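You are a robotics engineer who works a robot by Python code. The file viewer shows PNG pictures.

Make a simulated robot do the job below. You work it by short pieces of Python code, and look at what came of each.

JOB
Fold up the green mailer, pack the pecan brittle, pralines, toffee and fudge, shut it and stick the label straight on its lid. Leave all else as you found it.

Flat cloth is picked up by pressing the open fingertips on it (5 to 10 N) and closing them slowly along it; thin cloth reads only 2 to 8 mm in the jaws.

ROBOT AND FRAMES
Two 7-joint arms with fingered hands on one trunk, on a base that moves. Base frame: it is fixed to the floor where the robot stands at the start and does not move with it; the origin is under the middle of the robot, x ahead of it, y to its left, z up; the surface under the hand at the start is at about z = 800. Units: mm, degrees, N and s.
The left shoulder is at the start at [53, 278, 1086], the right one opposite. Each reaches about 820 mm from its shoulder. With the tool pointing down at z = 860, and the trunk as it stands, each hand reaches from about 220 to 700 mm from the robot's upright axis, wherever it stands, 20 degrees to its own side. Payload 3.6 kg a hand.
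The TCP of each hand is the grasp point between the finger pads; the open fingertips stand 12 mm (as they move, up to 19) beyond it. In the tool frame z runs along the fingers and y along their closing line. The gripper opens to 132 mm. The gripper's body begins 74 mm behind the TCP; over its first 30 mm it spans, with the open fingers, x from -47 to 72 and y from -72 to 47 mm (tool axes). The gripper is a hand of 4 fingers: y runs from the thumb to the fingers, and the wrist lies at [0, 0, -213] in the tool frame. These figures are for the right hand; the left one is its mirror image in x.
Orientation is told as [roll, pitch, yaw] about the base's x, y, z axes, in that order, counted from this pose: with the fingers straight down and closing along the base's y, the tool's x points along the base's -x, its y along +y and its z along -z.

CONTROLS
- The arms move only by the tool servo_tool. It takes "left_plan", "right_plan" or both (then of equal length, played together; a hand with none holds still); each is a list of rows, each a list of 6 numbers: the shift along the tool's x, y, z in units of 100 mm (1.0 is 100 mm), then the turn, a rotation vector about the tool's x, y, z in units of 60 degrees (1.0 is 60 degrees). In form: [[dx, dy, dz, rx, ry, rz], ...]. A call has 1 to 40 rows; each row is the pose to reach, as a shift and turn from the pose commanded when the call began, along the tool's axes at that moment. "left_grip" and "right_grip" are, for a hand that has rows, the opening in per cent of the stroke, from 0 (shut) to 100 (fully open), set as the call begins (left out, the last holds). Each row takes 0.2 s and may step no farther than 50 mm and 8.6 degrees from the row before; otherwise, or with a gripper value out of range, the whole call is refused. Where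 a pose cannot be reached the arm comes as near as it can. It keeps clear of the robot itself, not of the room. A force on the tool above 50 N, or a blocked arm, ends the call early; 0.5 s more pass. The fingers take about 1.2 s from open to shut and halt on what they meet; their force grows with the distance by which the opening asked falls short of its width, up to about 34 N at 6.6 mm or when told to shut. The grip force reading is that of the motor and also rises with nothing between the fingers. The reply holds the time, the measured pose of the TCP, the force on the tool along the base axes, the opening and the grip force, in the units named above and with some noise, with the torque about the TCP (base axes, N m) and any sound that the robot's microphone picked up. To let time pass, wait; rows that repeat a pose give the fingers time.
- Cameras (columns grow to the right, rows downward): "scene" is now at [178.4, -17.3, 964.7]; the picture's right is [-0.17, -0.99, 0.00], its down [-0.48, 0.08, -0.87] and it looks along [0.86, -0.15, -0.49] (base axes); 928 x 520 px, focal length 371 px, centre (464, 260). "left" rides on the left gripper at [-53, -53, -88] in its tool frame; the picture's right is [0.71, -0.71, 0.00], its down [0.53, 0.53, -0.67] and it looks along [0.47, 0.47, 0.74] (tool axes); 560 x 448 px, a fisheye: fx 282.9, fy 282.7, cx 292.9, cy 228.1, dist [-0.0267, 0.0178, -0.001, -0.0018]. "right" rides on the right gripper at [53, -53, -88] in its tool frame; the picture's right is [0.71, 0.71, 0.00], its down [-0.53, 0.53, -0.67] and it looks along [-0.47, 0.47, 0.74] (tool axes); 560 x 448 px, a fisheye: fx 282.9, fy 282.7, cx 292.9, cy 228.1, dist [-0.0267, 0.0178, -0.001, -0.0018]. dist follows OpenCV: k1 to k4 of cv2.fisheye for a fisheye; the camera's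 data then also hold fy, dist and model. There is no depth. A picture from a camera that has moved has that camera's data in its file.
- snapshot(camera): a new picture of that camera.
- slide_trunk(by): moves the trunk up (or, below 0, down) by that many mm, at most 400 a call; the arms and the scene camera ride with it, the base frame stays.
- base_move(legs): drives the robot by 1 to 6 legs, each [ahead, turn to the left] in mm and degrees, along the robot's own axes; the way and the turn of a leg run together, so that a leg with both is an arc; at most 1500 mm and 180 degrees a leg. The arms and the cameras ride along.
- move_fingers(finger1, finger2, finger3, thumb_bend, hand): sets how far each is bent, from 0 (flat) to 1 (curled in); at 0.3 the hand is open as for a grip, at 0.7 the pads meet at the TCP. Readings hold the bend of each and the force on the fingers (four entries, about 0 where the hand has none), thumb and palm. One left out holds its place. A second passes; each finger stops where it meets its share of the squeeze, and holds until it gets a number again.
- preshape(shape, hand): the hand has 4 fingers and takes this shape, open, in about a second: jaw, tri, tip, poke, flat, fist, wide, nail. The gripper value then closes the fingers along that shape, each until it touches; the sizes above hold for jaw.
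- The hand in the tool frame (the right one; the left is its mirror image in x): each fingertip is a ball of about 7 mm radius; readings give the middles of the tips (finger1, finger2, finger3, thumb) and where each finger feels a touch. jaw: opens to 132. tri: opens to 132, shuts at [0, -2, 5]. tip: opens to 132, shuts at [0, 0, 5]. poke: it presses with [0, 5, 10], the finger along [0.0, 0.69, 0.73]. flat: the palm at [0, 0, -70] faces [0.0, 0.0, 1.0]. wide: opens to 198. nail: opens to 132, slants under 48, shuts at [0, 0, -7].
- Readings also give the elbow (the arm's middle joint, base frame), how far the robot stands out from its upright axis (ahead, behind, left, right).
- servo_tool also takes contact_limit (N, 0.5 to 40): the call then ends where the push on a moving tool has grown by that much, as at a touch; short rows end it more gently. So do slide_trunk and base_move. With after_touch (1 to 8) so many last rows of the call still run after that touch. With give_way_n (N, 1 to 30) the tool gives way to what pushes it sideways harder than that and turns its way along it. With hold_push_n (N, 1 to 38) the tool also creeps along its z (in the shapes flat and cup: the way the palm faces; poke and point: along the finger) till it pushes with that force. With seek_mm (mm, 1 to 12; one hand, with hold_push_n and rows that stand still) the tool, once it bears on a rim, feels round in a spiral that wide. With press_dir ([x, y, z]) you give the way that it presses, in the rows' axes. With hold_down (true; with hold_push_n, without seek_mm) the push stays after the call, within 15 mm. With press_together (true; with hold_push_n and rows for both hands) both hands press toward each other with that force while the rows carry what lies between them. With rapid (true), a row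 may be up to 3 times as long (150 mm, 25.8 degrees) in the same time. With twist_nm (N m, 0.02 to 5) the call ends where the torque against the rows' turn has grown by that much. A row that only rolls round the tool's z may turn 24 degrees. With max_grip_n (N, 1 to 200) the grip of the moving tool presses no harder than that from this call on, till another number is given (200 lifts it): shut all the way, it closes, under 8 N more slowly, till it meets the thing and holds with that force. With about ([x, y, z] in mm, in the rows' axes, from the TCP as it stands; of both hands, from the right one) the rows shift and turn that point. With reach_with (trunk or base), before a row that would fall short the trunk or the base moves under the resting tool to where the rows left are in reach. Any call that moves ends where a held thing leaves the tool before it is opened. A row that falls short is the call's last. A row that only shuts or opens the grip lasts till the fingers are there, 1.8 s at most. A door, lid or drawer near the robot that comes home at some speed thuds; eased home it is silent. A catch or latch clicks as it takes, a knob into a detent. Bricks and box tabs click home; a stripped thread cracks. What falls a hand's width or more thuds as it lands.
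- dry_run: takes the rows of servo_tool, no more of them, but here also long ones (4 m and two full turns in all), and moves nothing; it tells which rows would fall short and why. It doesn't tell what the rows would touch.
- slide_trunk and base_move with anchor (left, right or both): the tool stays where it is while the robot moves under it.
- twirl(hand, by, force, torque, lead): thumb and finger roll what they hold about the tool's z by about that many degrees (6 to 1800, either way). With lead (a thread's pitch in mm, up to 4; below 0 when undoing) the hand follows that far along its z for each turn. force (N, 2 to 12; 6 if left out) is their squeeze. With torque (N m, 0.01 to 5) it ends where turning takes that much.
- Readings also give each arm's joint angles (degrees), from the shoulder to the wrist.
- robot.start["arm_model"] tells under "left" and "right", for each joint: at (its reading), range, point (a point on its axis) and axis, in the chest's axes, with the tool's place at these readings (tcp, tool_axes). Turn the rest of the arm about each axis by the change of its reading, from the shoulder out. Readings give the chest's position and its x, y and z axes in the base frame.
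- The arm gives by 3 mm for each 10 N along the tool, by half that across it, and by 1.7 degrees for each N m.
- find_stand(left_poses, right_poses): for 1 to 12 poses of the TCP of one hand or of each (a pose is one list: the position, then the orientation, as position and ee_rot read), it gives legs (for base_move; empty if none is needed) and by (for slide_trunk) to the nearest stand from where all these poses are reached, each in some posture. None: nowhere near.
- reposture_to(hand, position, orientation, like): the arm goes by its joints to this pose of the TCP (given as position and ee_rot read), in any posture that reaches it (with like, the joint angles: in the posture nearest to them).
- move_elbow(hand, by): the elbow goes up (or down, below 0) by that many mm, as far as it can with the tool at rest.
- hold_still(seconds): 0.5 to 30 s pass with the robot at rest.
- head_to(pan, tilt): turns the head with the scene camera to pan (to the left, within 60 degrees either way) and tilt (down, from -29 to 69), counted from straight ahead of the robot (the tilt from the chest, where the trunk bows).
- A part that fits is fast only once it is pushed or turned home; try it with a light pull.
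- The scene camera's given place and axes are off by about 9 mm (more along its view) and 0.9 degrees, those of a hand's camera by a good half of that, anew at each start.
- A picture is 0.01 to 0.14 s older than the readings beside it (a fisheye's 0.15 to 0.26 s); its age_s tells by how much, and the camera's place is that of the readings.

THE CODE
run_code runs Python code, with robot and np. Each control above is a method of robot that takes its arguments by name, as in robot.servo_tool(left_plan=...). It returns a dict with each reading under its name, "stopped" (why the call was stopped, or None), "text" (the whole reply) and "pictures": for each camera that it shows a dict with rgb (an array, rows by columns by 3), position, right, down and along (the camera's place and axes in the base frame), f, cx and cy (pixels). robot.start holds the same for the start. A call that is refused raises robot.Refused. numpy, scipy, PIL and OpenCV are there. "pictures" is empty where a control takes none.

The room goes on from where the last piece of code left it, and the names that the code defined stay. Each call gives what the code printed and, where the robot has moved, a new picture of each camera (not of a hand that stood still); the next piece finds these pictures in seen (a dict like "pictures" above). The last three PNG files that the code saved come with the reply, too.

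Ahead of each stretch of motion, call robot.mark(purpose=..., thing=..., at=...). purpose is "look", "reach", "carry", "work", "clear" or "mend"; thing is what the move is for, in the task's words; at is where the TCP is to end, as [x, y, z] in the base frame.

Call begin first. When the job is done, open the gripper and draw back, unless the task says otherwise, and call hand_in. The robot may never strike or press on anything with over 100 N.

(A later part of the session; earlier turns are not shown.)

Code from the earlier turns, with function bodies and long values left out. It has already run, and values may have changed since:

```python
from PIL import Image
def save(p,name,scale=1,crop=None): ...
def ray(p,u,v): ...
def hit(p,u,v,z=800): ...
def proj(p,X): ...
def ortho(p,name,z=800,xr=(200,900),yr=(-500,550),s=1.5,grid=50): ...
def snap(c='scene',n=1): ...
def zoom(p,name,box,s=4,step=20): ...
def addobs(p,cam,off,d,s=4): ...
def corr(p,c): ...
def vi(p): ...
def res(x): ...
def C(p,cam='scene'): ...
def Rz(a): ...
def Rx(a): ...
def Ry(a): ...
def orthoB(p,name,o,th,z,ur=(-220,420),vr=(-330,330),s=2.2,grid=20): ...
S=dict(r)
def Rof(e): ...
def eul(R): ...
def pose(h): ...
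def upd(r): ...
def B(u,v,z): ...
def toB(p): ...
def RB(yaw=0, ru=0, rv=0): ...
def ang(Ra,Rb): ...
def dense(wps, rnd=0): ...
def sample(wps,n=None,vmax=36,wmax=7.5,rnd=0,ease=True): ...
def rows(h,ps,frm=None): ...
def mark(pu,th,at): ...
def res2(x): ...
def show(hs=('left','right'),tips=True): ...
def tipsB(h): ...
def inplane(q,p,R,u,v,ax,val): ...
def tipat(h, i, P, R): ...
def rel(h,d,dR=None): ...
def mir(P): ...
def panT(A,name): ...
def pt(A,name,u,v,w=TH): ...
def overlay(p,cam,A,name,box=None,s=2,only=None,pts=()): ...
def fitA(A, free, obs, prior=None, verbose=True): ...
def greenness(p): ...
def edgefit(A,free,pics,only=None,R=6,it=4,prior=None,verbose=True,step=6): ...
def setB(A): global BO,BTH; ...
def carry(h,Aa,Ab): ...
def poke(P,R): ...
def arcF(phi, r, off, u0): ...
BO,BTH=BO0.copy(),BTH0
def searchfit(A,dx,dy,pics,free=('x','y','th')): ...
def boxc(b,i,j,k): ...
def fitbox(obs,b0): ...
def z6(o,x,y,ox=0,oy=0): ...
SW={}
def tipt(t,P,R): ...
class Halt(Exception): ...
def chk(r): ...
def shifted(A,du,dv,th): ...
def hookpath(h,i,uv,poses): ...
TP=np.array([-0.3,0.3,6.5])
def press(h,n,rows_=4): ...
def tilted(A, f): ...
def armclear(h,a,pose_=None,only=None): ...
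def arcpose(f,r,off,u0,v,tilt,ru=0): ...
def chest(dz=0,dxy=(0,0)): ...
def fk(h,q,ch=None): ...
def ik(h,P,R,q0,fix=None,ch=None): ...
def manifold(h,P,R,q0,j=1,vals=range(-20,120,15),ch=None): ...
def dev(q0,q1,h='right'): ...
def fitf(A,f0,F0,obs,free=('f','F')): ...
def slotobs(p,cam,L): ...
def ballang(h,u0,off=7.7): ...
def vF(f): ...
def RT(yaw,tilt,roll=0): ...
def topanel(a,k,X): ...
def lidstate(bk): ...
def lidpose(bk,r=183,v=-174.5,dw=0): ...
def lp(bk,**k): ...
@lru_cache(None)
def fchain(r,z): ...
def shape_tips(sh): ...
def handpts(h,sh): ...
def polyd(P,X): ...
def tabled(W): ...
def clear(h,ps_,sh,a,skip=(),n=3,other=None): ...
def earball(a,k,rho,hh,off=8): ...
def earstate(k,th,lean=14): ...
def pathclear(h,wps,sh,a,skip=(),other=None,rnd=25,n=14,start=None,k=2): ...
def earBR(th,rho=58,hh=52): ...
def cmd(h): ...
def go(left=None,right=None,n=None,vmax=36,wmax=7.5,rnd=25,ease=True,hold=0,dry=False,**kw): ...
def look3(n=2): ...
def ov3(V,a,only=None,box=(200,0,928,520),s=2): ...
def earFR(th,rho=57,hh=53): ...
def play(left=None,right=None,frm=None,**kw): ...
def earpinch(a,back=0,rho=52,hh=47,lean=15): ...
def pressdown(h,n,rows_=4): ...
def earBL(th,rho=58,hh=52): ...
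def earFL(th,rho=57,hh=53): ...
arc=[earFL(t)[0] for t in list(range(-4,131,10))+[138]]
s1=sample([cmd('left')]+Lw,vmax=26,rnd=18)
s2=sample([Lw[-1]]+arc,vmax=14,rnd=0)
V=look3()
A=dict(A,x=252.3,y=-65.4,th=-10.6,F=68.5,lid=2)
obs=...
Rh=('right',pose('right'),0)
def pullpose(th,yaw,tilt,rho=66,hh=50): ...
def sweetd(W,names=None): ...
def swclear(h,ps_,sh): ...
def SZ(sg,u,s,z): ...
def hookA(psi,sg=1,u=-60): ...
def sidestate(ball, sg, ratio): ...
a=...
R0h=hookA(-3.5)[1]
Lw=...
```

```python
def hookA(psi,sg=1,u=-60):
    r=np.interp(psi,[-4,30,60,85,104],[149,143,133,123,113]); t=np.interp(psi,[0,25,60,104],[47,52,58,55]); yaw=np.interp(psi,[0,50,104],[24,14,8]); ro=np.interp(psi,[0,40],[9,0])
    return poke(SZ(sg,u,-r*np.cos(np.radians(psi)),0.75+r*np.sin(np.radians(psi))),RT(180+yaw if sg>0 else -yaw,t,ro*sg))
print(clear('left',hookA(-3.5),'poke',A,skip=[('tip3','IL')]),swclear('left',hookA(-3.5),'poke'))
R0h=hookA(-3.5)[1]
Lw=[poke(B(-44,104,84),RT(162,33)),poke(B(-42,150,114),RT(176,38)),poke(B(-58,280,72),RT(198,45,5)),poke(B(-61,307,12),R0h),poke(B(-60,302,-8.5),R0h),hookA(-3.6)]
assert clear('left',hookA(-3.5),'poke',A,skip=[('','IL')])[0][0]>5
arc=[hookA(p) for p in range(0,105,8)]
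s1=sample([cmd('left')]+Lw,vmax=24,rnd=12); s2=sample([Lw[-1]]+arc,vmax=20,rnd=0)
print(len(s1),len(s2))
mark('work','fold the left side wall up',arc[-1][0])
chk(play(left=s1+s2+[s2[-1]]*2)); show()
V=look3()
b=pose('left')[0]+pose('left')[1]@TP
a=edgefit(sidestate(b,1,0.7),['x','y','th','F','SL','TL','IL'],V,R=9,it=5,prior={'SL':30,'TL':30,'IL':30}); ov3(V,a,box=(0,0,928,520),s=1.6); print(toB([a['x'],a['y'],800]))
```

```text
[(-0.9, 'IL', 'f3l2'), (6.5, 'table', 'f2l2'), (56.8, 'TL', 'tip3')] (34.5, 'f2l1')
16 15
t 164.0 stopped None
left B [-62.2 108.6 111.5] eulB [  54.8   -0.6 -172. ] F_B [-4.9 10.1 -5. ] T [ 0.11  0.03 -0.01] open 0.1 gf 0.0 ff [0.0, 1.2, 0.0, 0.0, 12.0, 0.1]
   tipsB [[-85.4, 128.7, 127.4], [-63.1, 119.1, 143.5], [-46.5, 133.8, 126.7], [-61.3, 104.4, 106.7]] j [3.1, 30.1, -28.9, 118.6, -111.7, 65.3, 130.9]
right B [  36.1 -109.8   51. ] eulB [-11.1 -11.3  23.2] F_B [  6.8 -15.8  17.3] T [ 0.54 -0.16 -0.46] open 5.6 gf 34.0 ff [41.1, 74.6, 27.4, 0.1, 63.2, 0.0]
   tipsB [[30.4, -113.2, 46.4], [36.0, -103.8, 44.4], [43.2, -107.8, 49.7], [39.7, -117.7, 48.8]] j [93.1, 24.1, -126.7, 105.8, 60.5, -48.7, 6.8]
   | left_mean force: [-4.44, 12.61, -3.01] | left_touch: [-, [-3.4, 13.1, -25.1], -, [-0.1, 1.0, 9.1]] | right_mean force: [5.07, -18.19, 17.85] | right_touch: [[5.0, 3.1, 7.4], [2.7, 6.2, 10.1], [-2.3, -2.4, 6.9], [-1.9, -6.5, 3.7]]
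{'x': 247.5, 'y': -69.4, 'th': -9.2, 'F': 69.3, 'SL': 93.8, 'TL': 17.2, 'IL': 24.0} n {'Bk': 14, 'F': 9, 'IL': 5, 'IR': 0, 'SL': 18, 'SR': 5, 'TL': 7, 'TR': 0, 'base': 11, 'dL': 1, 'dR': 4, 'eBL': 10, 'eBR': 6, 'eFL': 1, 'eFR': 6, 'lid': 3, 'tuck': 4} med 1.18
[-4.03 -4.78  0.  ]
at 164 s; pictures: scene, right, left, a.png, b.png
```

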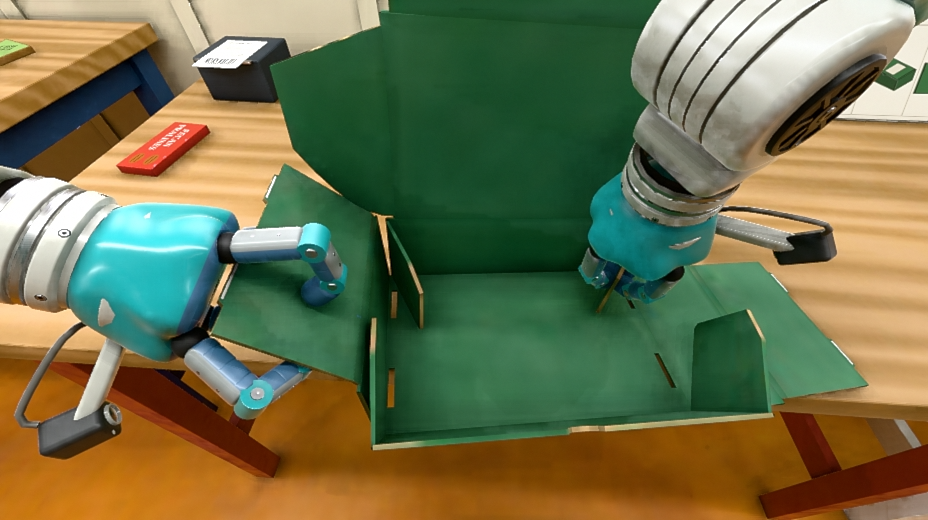

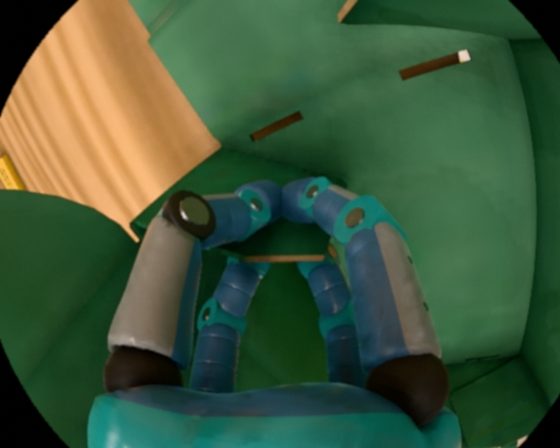

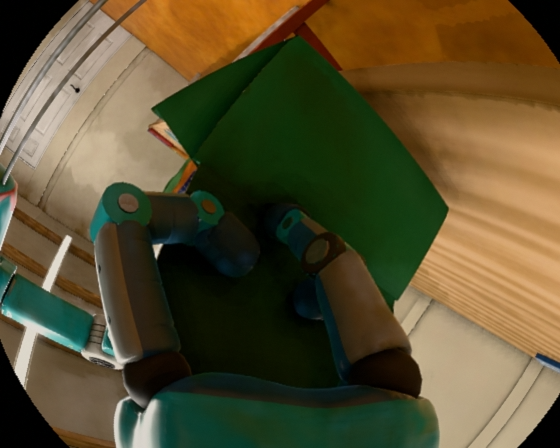

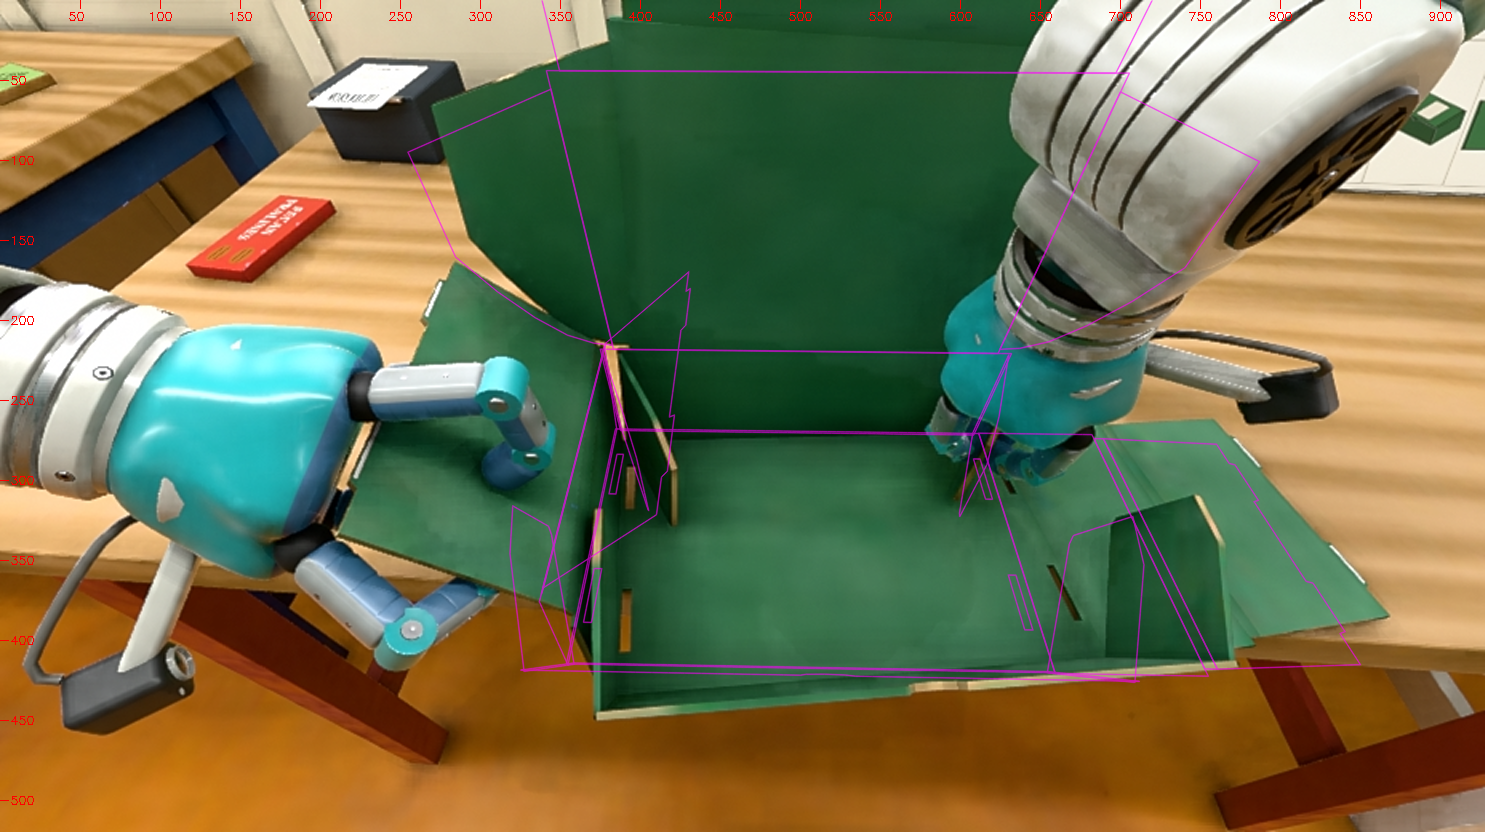

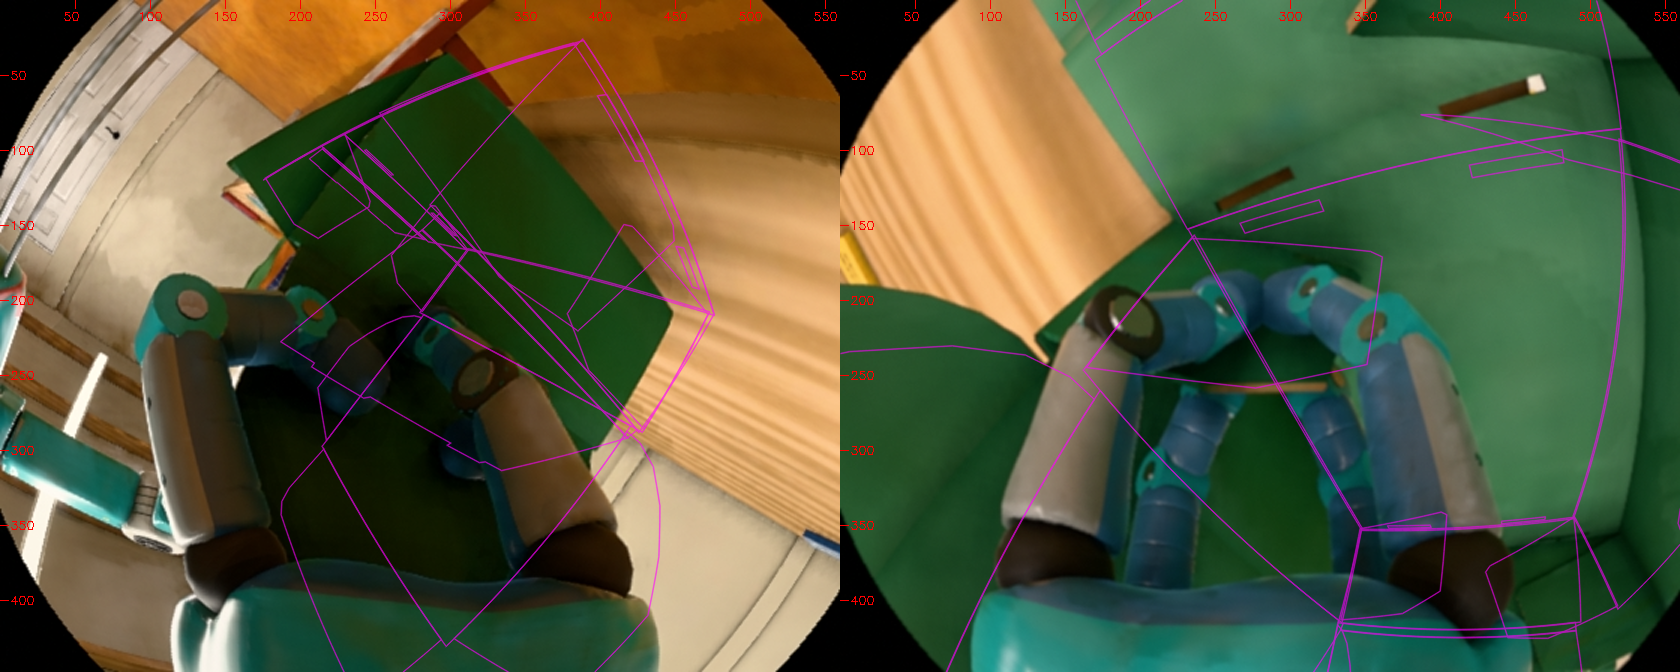

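```python
zoom(V[0][0],'a.png',(180,140,480,470),4,20)
sc=V[0][0]
obs=[(sc,'scene','base',58,120,394,291),(sc,'scene','base',26,120,395,318),(sc,'scene','base',-26,120,391.5,369),(sc,'scene','base',-58,120,391,408),(sc,'scene','base',-26,-120,657,353),(sc,'scene','base',-58,-120,674,387),
(sc,'scene','IL',73.4,287,285,165),(sc,'scene','IL',-73.4,287,212,335),(sc,'scene','F',-157.5,123.3,374,447),(sc,'scene','F',-157.5,-123.3,772,415),(sc,'scene','lid',313,115.3,379,11),
(V[2][0],'left','SL',80.6,126.8,448,209),(V[2][0],'left','SL',-80.6,126.8,298,38),(V[1][0],'right','base',58,-120,251,137),(V[1][0],'right','base',26,-120,301,115),(V[1][0],'right','base',-26,-120,400,75),(V[1][0],'right','base',-58,-120,468,55),
(sc,'scene','eFL',-139,197.5,373.5,319),(sc,'scene','eBL',139,197.5,421,292),(sc,'scene','SL',80.6,205,378,216)]
a=fitA(dict(A,SL=90,TL=-20,IL=-20,roll=5,z=810,eFL=90),['x','y','z','th','roll','pitch','SL','TL','IL','F','Bk','lid','eFL','eBL'],obs,prior={'TL':20,'IL':20,'lid':10})
overlay(sc,'scene',a,'b.png',s=1.6)
print(toB([a['x'],a['y'],a['z']]))
print('thumb ball in SL',topanel(a,'SL',pose('left')[0]+pose('left')[1]@np.array(S['left_fingertips'][3])),'in IL',topanel(a,'IL',pose('left')[0]+pose('left')[1]@np.array(S['left_fingertips'][3])))
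print('f2 ball in IL',topanel(a,'IL',pose('left')[0]+pose('left')[1]@np.array(S['left_fingertips'][1])))
print(toB(cmd('left')[0]),toB(cmd('right')[0]),S.get('right_still pressing with'))
print(S['text'])
```

```text
{'x': 235.1, 'y': -87.4, 'z': 813.2, 'th': -2.6, 'roll': 4.2, 'pitch': 1.9, 'SL': 85.5, 'TL': -30.2, 'IL': -14.4, 'F': 67.0, 'Bk': 91.9, 'lid': -5.3, 'eFL': 87.3, 'eBL': 112.4} res [ 1.3 -0.9 -0.8 -1.4  0.7 -1.4 -0.3 -2.9  0.1 -0.1 -0.2 -0.9 -0.3  0.6  0.8 -0.1 -2.6 -0.3 -0.2 -0.1  0.1  0.1 -0.6 -0.3 -2.1 -6.4  0.7  0.3 -0.3 -1.   1.
 -0.1 -0.6  0.   0.1  2.5 -0.  -0.1 -1.7 -0.1]
[-12.86 -24.8   13.22]
thumb ball in SL [-33.08 209.28  -7.  ] in IL [-33.08 213.7   -3.38]
f2 ball in IL [-34.01 250.19  12.07]
[-60.63 104.53 114.4 ] [  26.76 -102.66   46.65] 15
time_s: 164.0
left_position: [211.1, 52.8, 911.5]
left_ee_rot: [54.8, -0.6, 177.4]
left_wrist_force: [-3.0, 10.8, -5.0]
left_mean force: [-4.44, 12.61, -3.01]
left_torque: [0.11, 0.01, -0.01]
left_opening: 0.1
left_grasp_force: 0.0
left_shape: poke
left_bend: [0.76, 0.76, 0.76, 0.89]
left_finger forces: [0.0, 1.2, 0.0, 0.0, 12.0, 0.1]
left_fingertips: [[-20.3, -0.5, -28.0], [0.3, 20.1, -27.0], [18.9, -0.5, -27.5], [0.4, -1.4, 6.3]]
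left_touch: [-, [-3.4, 13.1, -25.1], -, [-0.1, 1.0, 9.1]]
left_joint angles: [3.1, 30.1, -28.9, 118.6, -111.7, 65.3, 130.9]
left_elbow: [16.0, 427.6, 992.0]
right_position: [267.6, -180.0, 851.0]
right_ee_rot: [-11.1, -11.3, 12.6]
right_wrist_force: [3.8, -16.8, 17.3]
right_mean force: [5.07, -18.19, 17.85]
right_still pressing with: 15
right_torque: [0.5, -0.26, -0.46]
right_opening: 5.6
right_grasp_force: 34.0
right_shape: jaw
right_bend: [0.7, 0.7, 0.71, 0.68]
right_finger forces: [41.1, 74.6, 27.4, 0.1, 63.2, 0.0]
right_fingertips: [[7.4, -0.2, 3.3], [-0.9, 6.8, 5.7], [-6.9, -0.4, 2.8], [0.2, -8.1, 3.8]]
right_touch: [[5.0, 3.1, 7.4], [2.7, 6.2, 10.1], [-2.3, -2.4, 6.9], [-1.9, -6.5, 3.7]]
right_joint angles: [93.1, 24.1, -126.7, 105.8, 60.5, -48.7, 6.8]
right_elbow: [206.1, -319.2, 1289.9]
left joints allow a turn about the tool's z of: [360.0, -60.0]
trunk travel left (down, up): [-544.0, 132.0]
robot x, y, heading: [-102.9, 11.8, -8.1]
stands out: [429.0, 254.0, 500.0, 356.0]
chest position: [-102.9, 14.9, 1267.7]
chest axes: [[0.9907, -0.1359, -0.0045], [0.1359, 0.9907, 0.0001], [0.0045, -0.0007, 1.0]]
head pan, tilt: [0.1, 48.1]
at 164 s; pictures: scene, a.png, b.png
```

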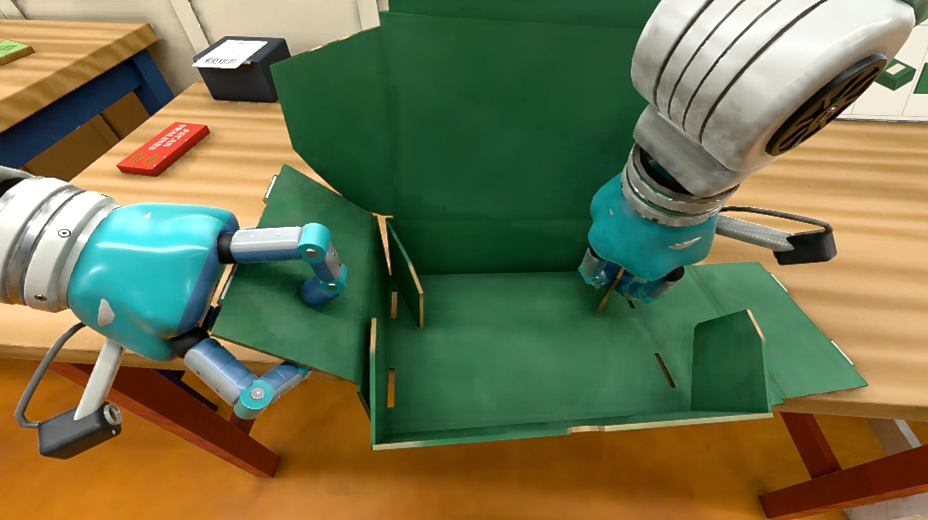

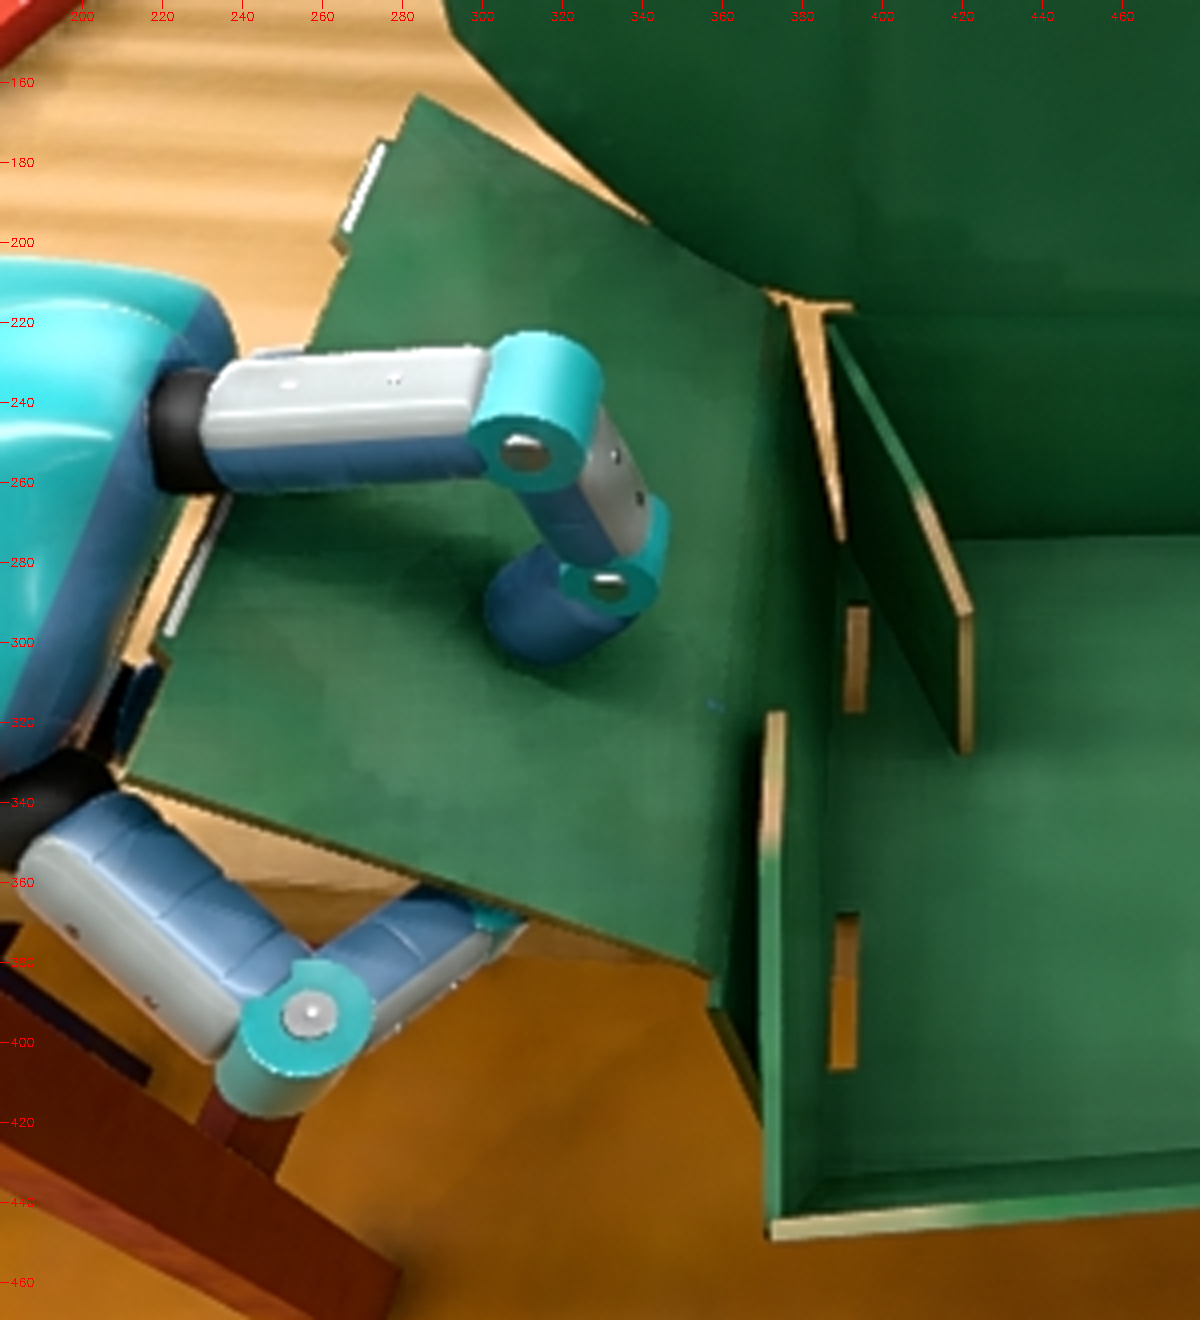

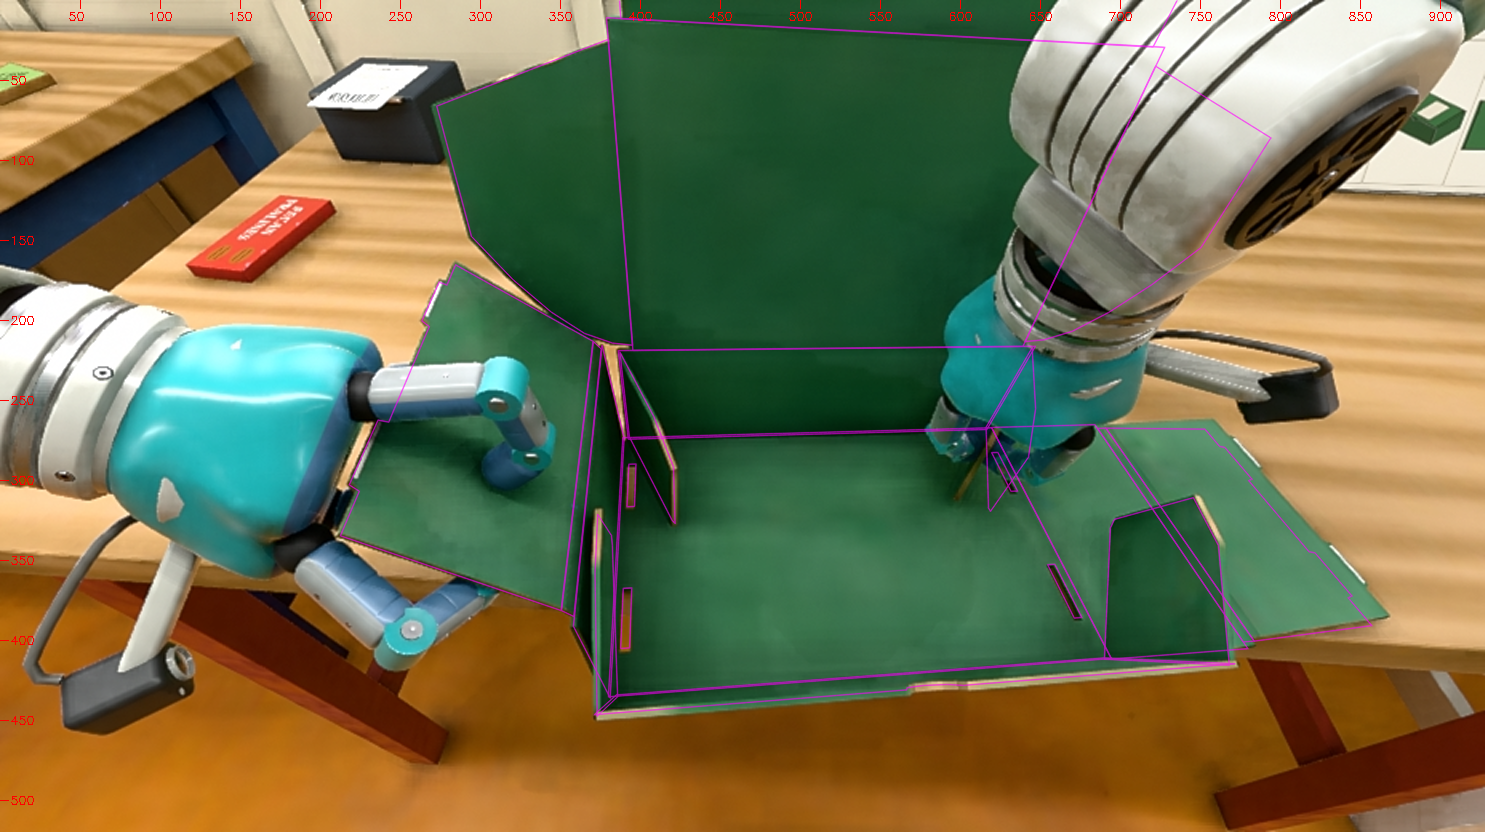

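```python
back=[hookA(p) for p in (96,88,80,72,64,56,48)]
mark('mend','left side wall',back[-1][0])
r=go(left=back,vmax=13,rnd=0,hold=2); show()
V=look3()
Image.fromarray(V[0][0]['rgb']).resize((1484,832)).save('a.png')
```

```text
t 167.5 stopped None
left B [-62.4 224.6 102.4] eulB [  56.5    0.5 -165.5] F_B [ 1.4 -1.2 -1.9] T [ 0.01 -0.05 -0.02] open 0.1 gf 0.0 ff [1.7, 2.0, 0.1, 0.1, 0.9, 0.1]
   tipsB [[-86.4, 241.5, 116.9], [-66.0, 236.4, 132.9], [-50.0, 251.7, 117.3], [-61.3, 219.9, 101.4]] j [-7.5, 40.5, -15.1, 116.4, -95.5, 62.0, 116.2]
right B [ 28.8 -98.6  48.4] eulB [-10.5 -11.1  25.1] F_B [-2.   4.6 13.4] T [ 0.21 -0.34  0.22] open 6.1 gf 34.2 ff [47.4, 41.4, 62.3, 0.0, 47.5, 0.0]
   tipsB [[24.7, -101.9, 42.5], [28.4, -92.5, 41.9], [35.8, -96.3, 47.1], [32.7, -106.3, 46.1]] j [92.8, 22.8, -126.3, 105.7, 59.9, -48.5, 6.5]
   | left_mean force: [0.49, -1.27, -2.05] | left_touch: [[-27.9, 4.1, -22.7], [4.0, 12.2, -23.9], -, [-0.4, 6.6, 4.4]] | right_mean force: [-1.35, 3.57, 12.85] | right_touch: [[5.2, 3.5, 7.7], [3.2, 4.5, 9.2], [-3.3, -2.6, 8.5], [-2.3, -5.8, 3.6]]
at 167 s; pictures: scene, right, left, a.png
```

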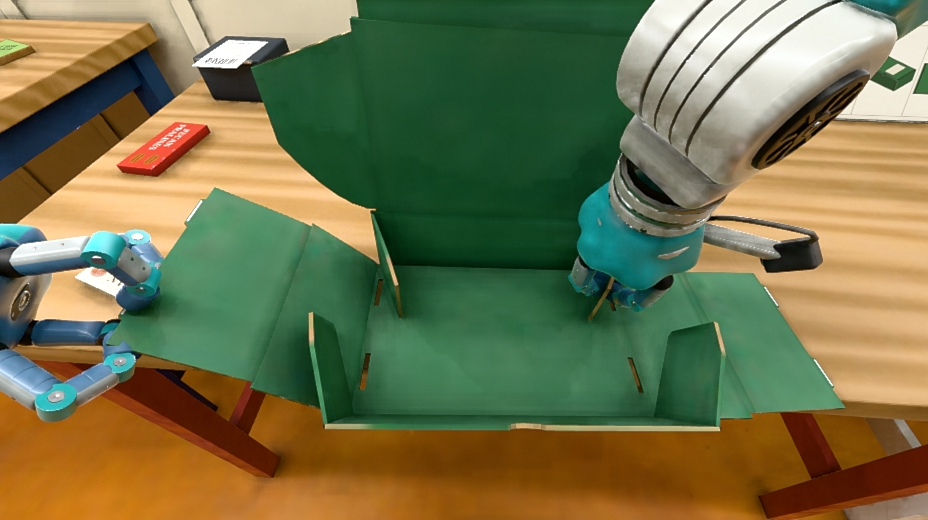

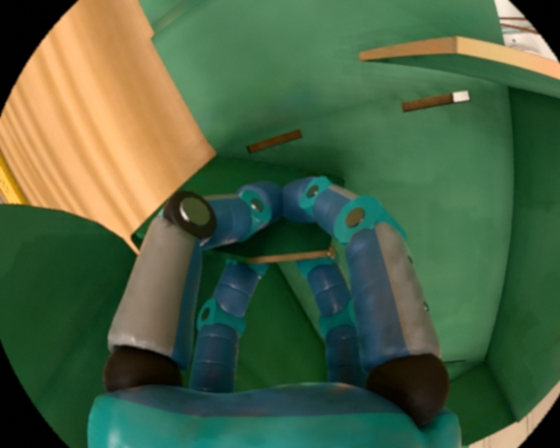

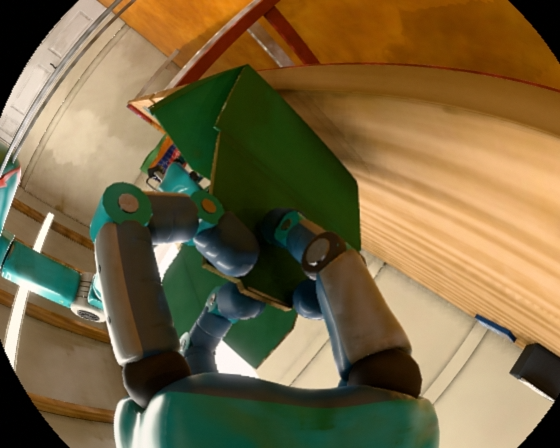

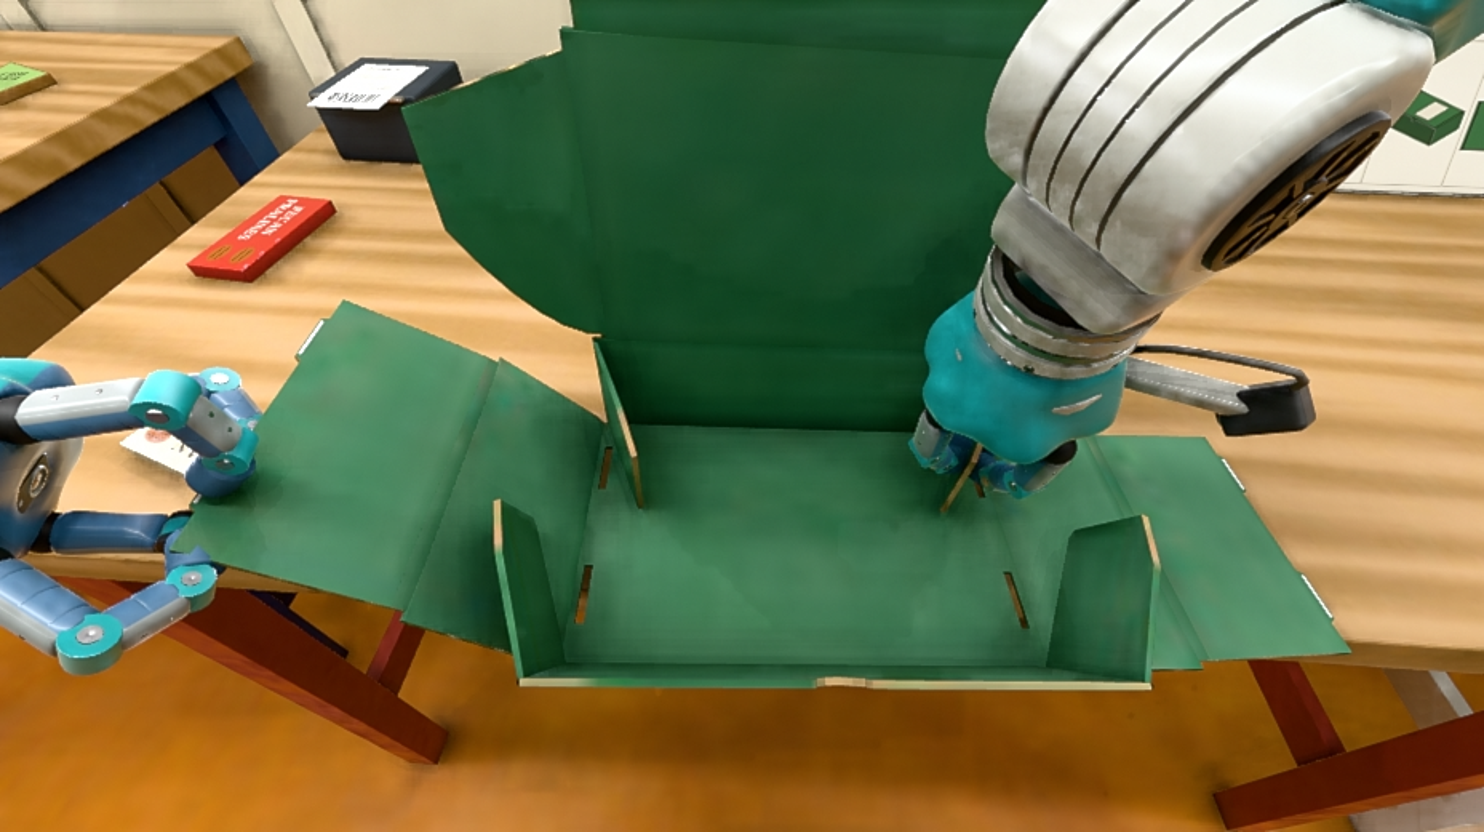

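```python
sc=V[0][0]
obs=[(sc,'scene','base',58,120,381,280),(sc,'scene','base',26,120,377,305),(sc,'scene','base',-26,120,367.5,354),(sc,'scene','base',-58,120,362.5,390),(sc,'scene','base',-26,-120,630,358),(sc,'scene','base',-58,-120,640.5,392),
(sc,'scene','IL',73.4,287,215,188),(sc,'scene','IL',-73.4,287,108,343),(sc,'scene','F',-157.5,123.3,325,426),(sc,'scene','F',-157.5,-123.3,719,429),(sc,'scene','lid',313,115.3,352,17),(sc,'scene','dL',281,184,252,66),
(V[2][0],'left','SL',80.6,126.8,358,181),(V[2][0],'left','SL',-80.6,126.8,247,65),(V[1][0],'right','base',58,-120,248,149),(V[1][0],'right','base',26,-120,301,134),(V[1][0],'right','base',-26,-120,402,107),(V[1][0],'right','base',-58,-120,468,96),
(sc,'scene','eFL',-139,197.5,311,313),(sc,'scene','eBL',139,197.5,398,285),(sc,'scene','SL',80.6,205,313,223),(sc,'scene','SL',-80.6,205,251,388)]
a=fitA(dict(A,SL=45,TL=-5,IL=-5,roll=2,z=805,eFL=75),['x','y','z','th','roll','pitch','SL','TL','IL','F','Bk','lid','dL','eFL','eBL'],obs,prior={'TL':20,'IL':20,'lid':10})
ov3(V,a,box=(0,0,928,520),s=1.6)
print(toB([a['x'],a['y'],a['z']]))
p,R=pose('left')
for i in range(4): print(i,topanel(a,'IL',p+R@np.array(S['left_fingertips'][i])).round(1))
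print(Rz(-BTH)@panT(a,'IL')[:3,1])
```

```text
{'x': 246.4, 'y': -66.0, 'z': 807.7, 'th': -7.5, 'roll': 3.4, 'pitch': -0.3, 'SL': 44.3, 'TL': -6.0, 'IL': -5.1, 'F': 66.7, 'Bk': 93.0, 'lid': -4.7, 'dL': 1.9, 'eFL': 71.2, 'eBL': 113.5} res [-0.3 -1.2 -0.7 -0.6  0.5 -1.3 -0.6 -2.2 -0.4 -1.   0.3 -1.   0.1 -0.3  0.1  0.4 -0.8  0.  -0.4 -0.4 -0.4 -0.2  1.9  1.2 -2.1  0.6 -1.7 -3.5  1.   0.5  0.
 -1.2  1.   0.1 -0.2 -0.5  0.3  1.8 -0.  -0.1 -0.4  0.8  0.5 -0.6]
[-5.72 -1.66  7.72]
0 [-66.7 285.5  -5.6]
1 [-46.6 290.1  10.8]
2 [-29.8 292.3 -10.4]
3 [-42.9 257.8  -4.5]
[-0.05  0.8   0.6 ]
at 167 s; pictures: a.png, b.png
```

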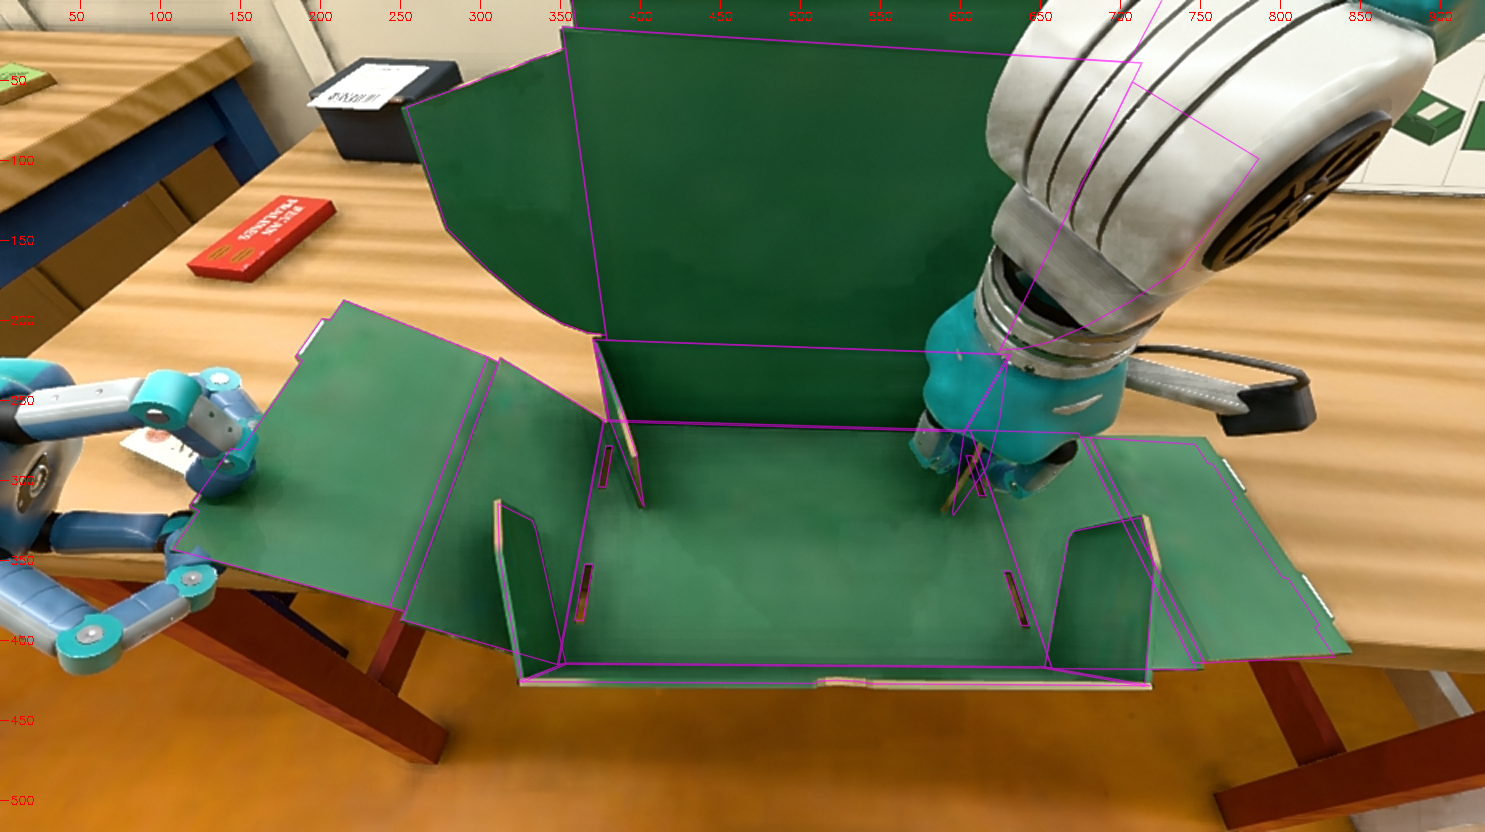

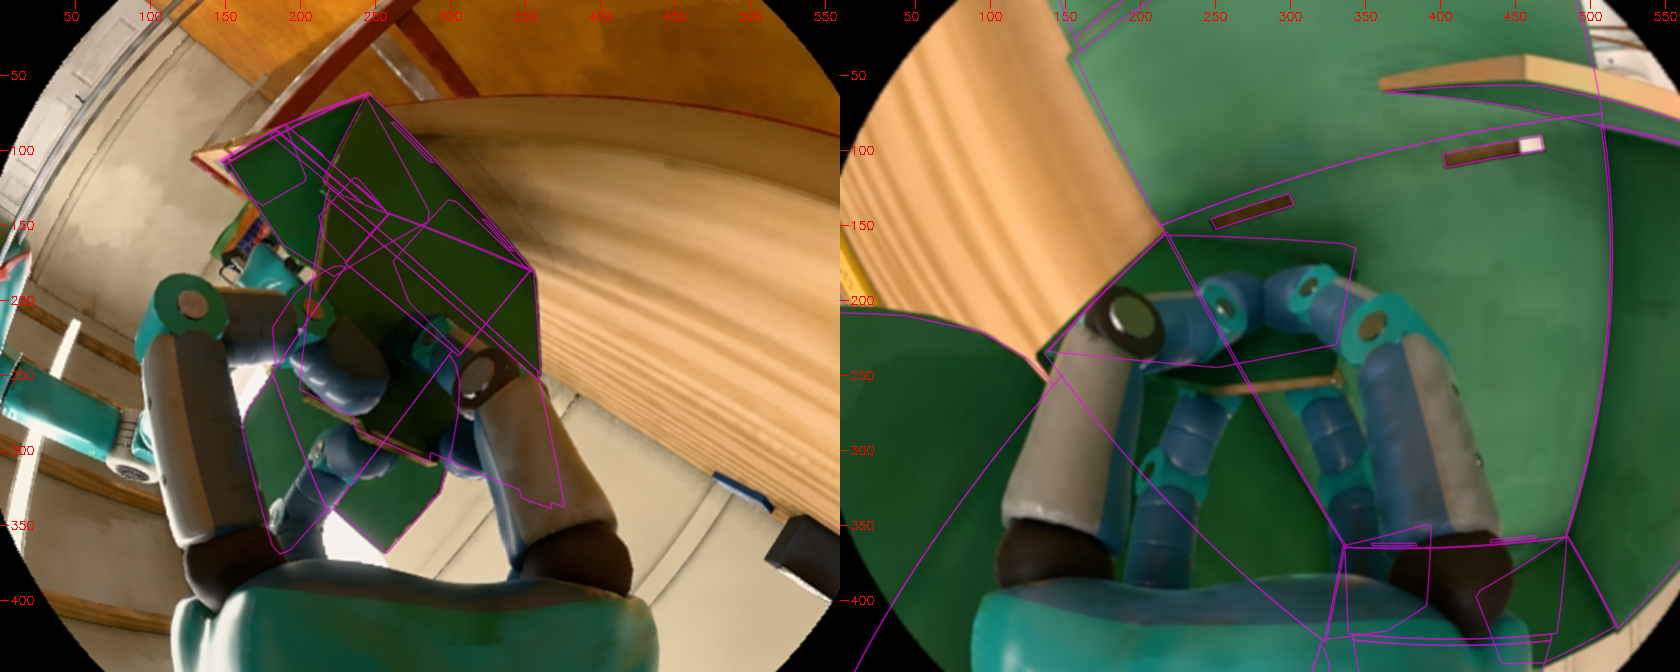

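```python
w=[rel('left',(0,4,-20)),rel('left',(0,20,-22)),rel('left',(0,58,-6))]
mark('mend','left side wall',w[-1][0])
r=go(left=w,vmax=12,rnd=8,hold=2); show()
V=look3()
a=edgefit(dict(a,z=800,roll=0,pitch=0,Bk=91,lid=-3,eBR=116),['x','y','z','th','roll','SL','TL','IL','F','Bk','lid','dL','eFL'],V,R=9,it=6); ov3(V,a,box=(0,0,928,520),s=1.6); print(toB([a['x'],a['y'],a['z']]))
```

```text
t 169.8 stopped None
left B [-62.5 282.6  95.9] eulB [  56.5    0.4 -165.5] F_B [ 0.5 -0.3 -0.1] T [-0.    0.01  0.03] open 0.1 gf 0.0 ff [0.0, 0.1, 0.0, 0.0, 0.1, 0.0]
   tipsB [[-86.5, 299.6, 110.5], [-66.1, 294.5, 126.4], [-50.1, 309.8, 110.8], [-61.4, 277.5, 92.3]] j [-9.5, 44.6, -9.6, 110.2, -85.7, 64.8, 106.2]
right B [  28.5 -100.4   46.7] eulB [-10.8 -10.9  24.8] F_B [-1.8  1.9 14.8] T [ 0.1  -0.21  0.11] open 6.5 gf 34.4 ff [45.5, 42.9, 53.1, 0.0, 45.5, 0.1]
   tipsB [[24.4, -103.7, 40.8], [28.2, -94.4, 40.1], [35.5, -98.1, 45.4], [32.4, -106.8, 44.5]] j [92.7, 22.5, -126.3, 105.2, 60.5, -48.6, 6.1]
   | left_mean force: [0.17, -0.31, 0.0] | right_mean force: [-1.08, 2.5, 15.56] | right_touch: [[6.4, 3.2, 9.7], [2.5, 5.3, 7.4], [-4.4, -3.0, 7.9], [-2.3, -4.5, 4.1]]
{'x': 246.8, 'y': -69.3, 'z': 800.2, 'th': -8.4, 'roll': -0.3, 'SL': 39.6, 'TL': -10.4, 'IL': -0.5, 'F': 66.2, 'Bk': 90.7, 'lid': -2.9, 'dL': 8.0, 'eFL': 68.3} n {'Bk': 59, 'F': 82, 'IL': 56, 'IR': 63, 'SL': 66, 'SR': 43, 'TL': 3, 'TR': 4, 'base': 73, 'dL': 48, 'dR': 17, 'eBL': 22, 'eBR': 16, 'eFL': 36, 'eFR': 32, 'lid': 4, 'tuck': 19} med 0.53
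[-4.7  -4.85  0.15]
at 170 s; pictures: scene, left, a.png, b.png
```

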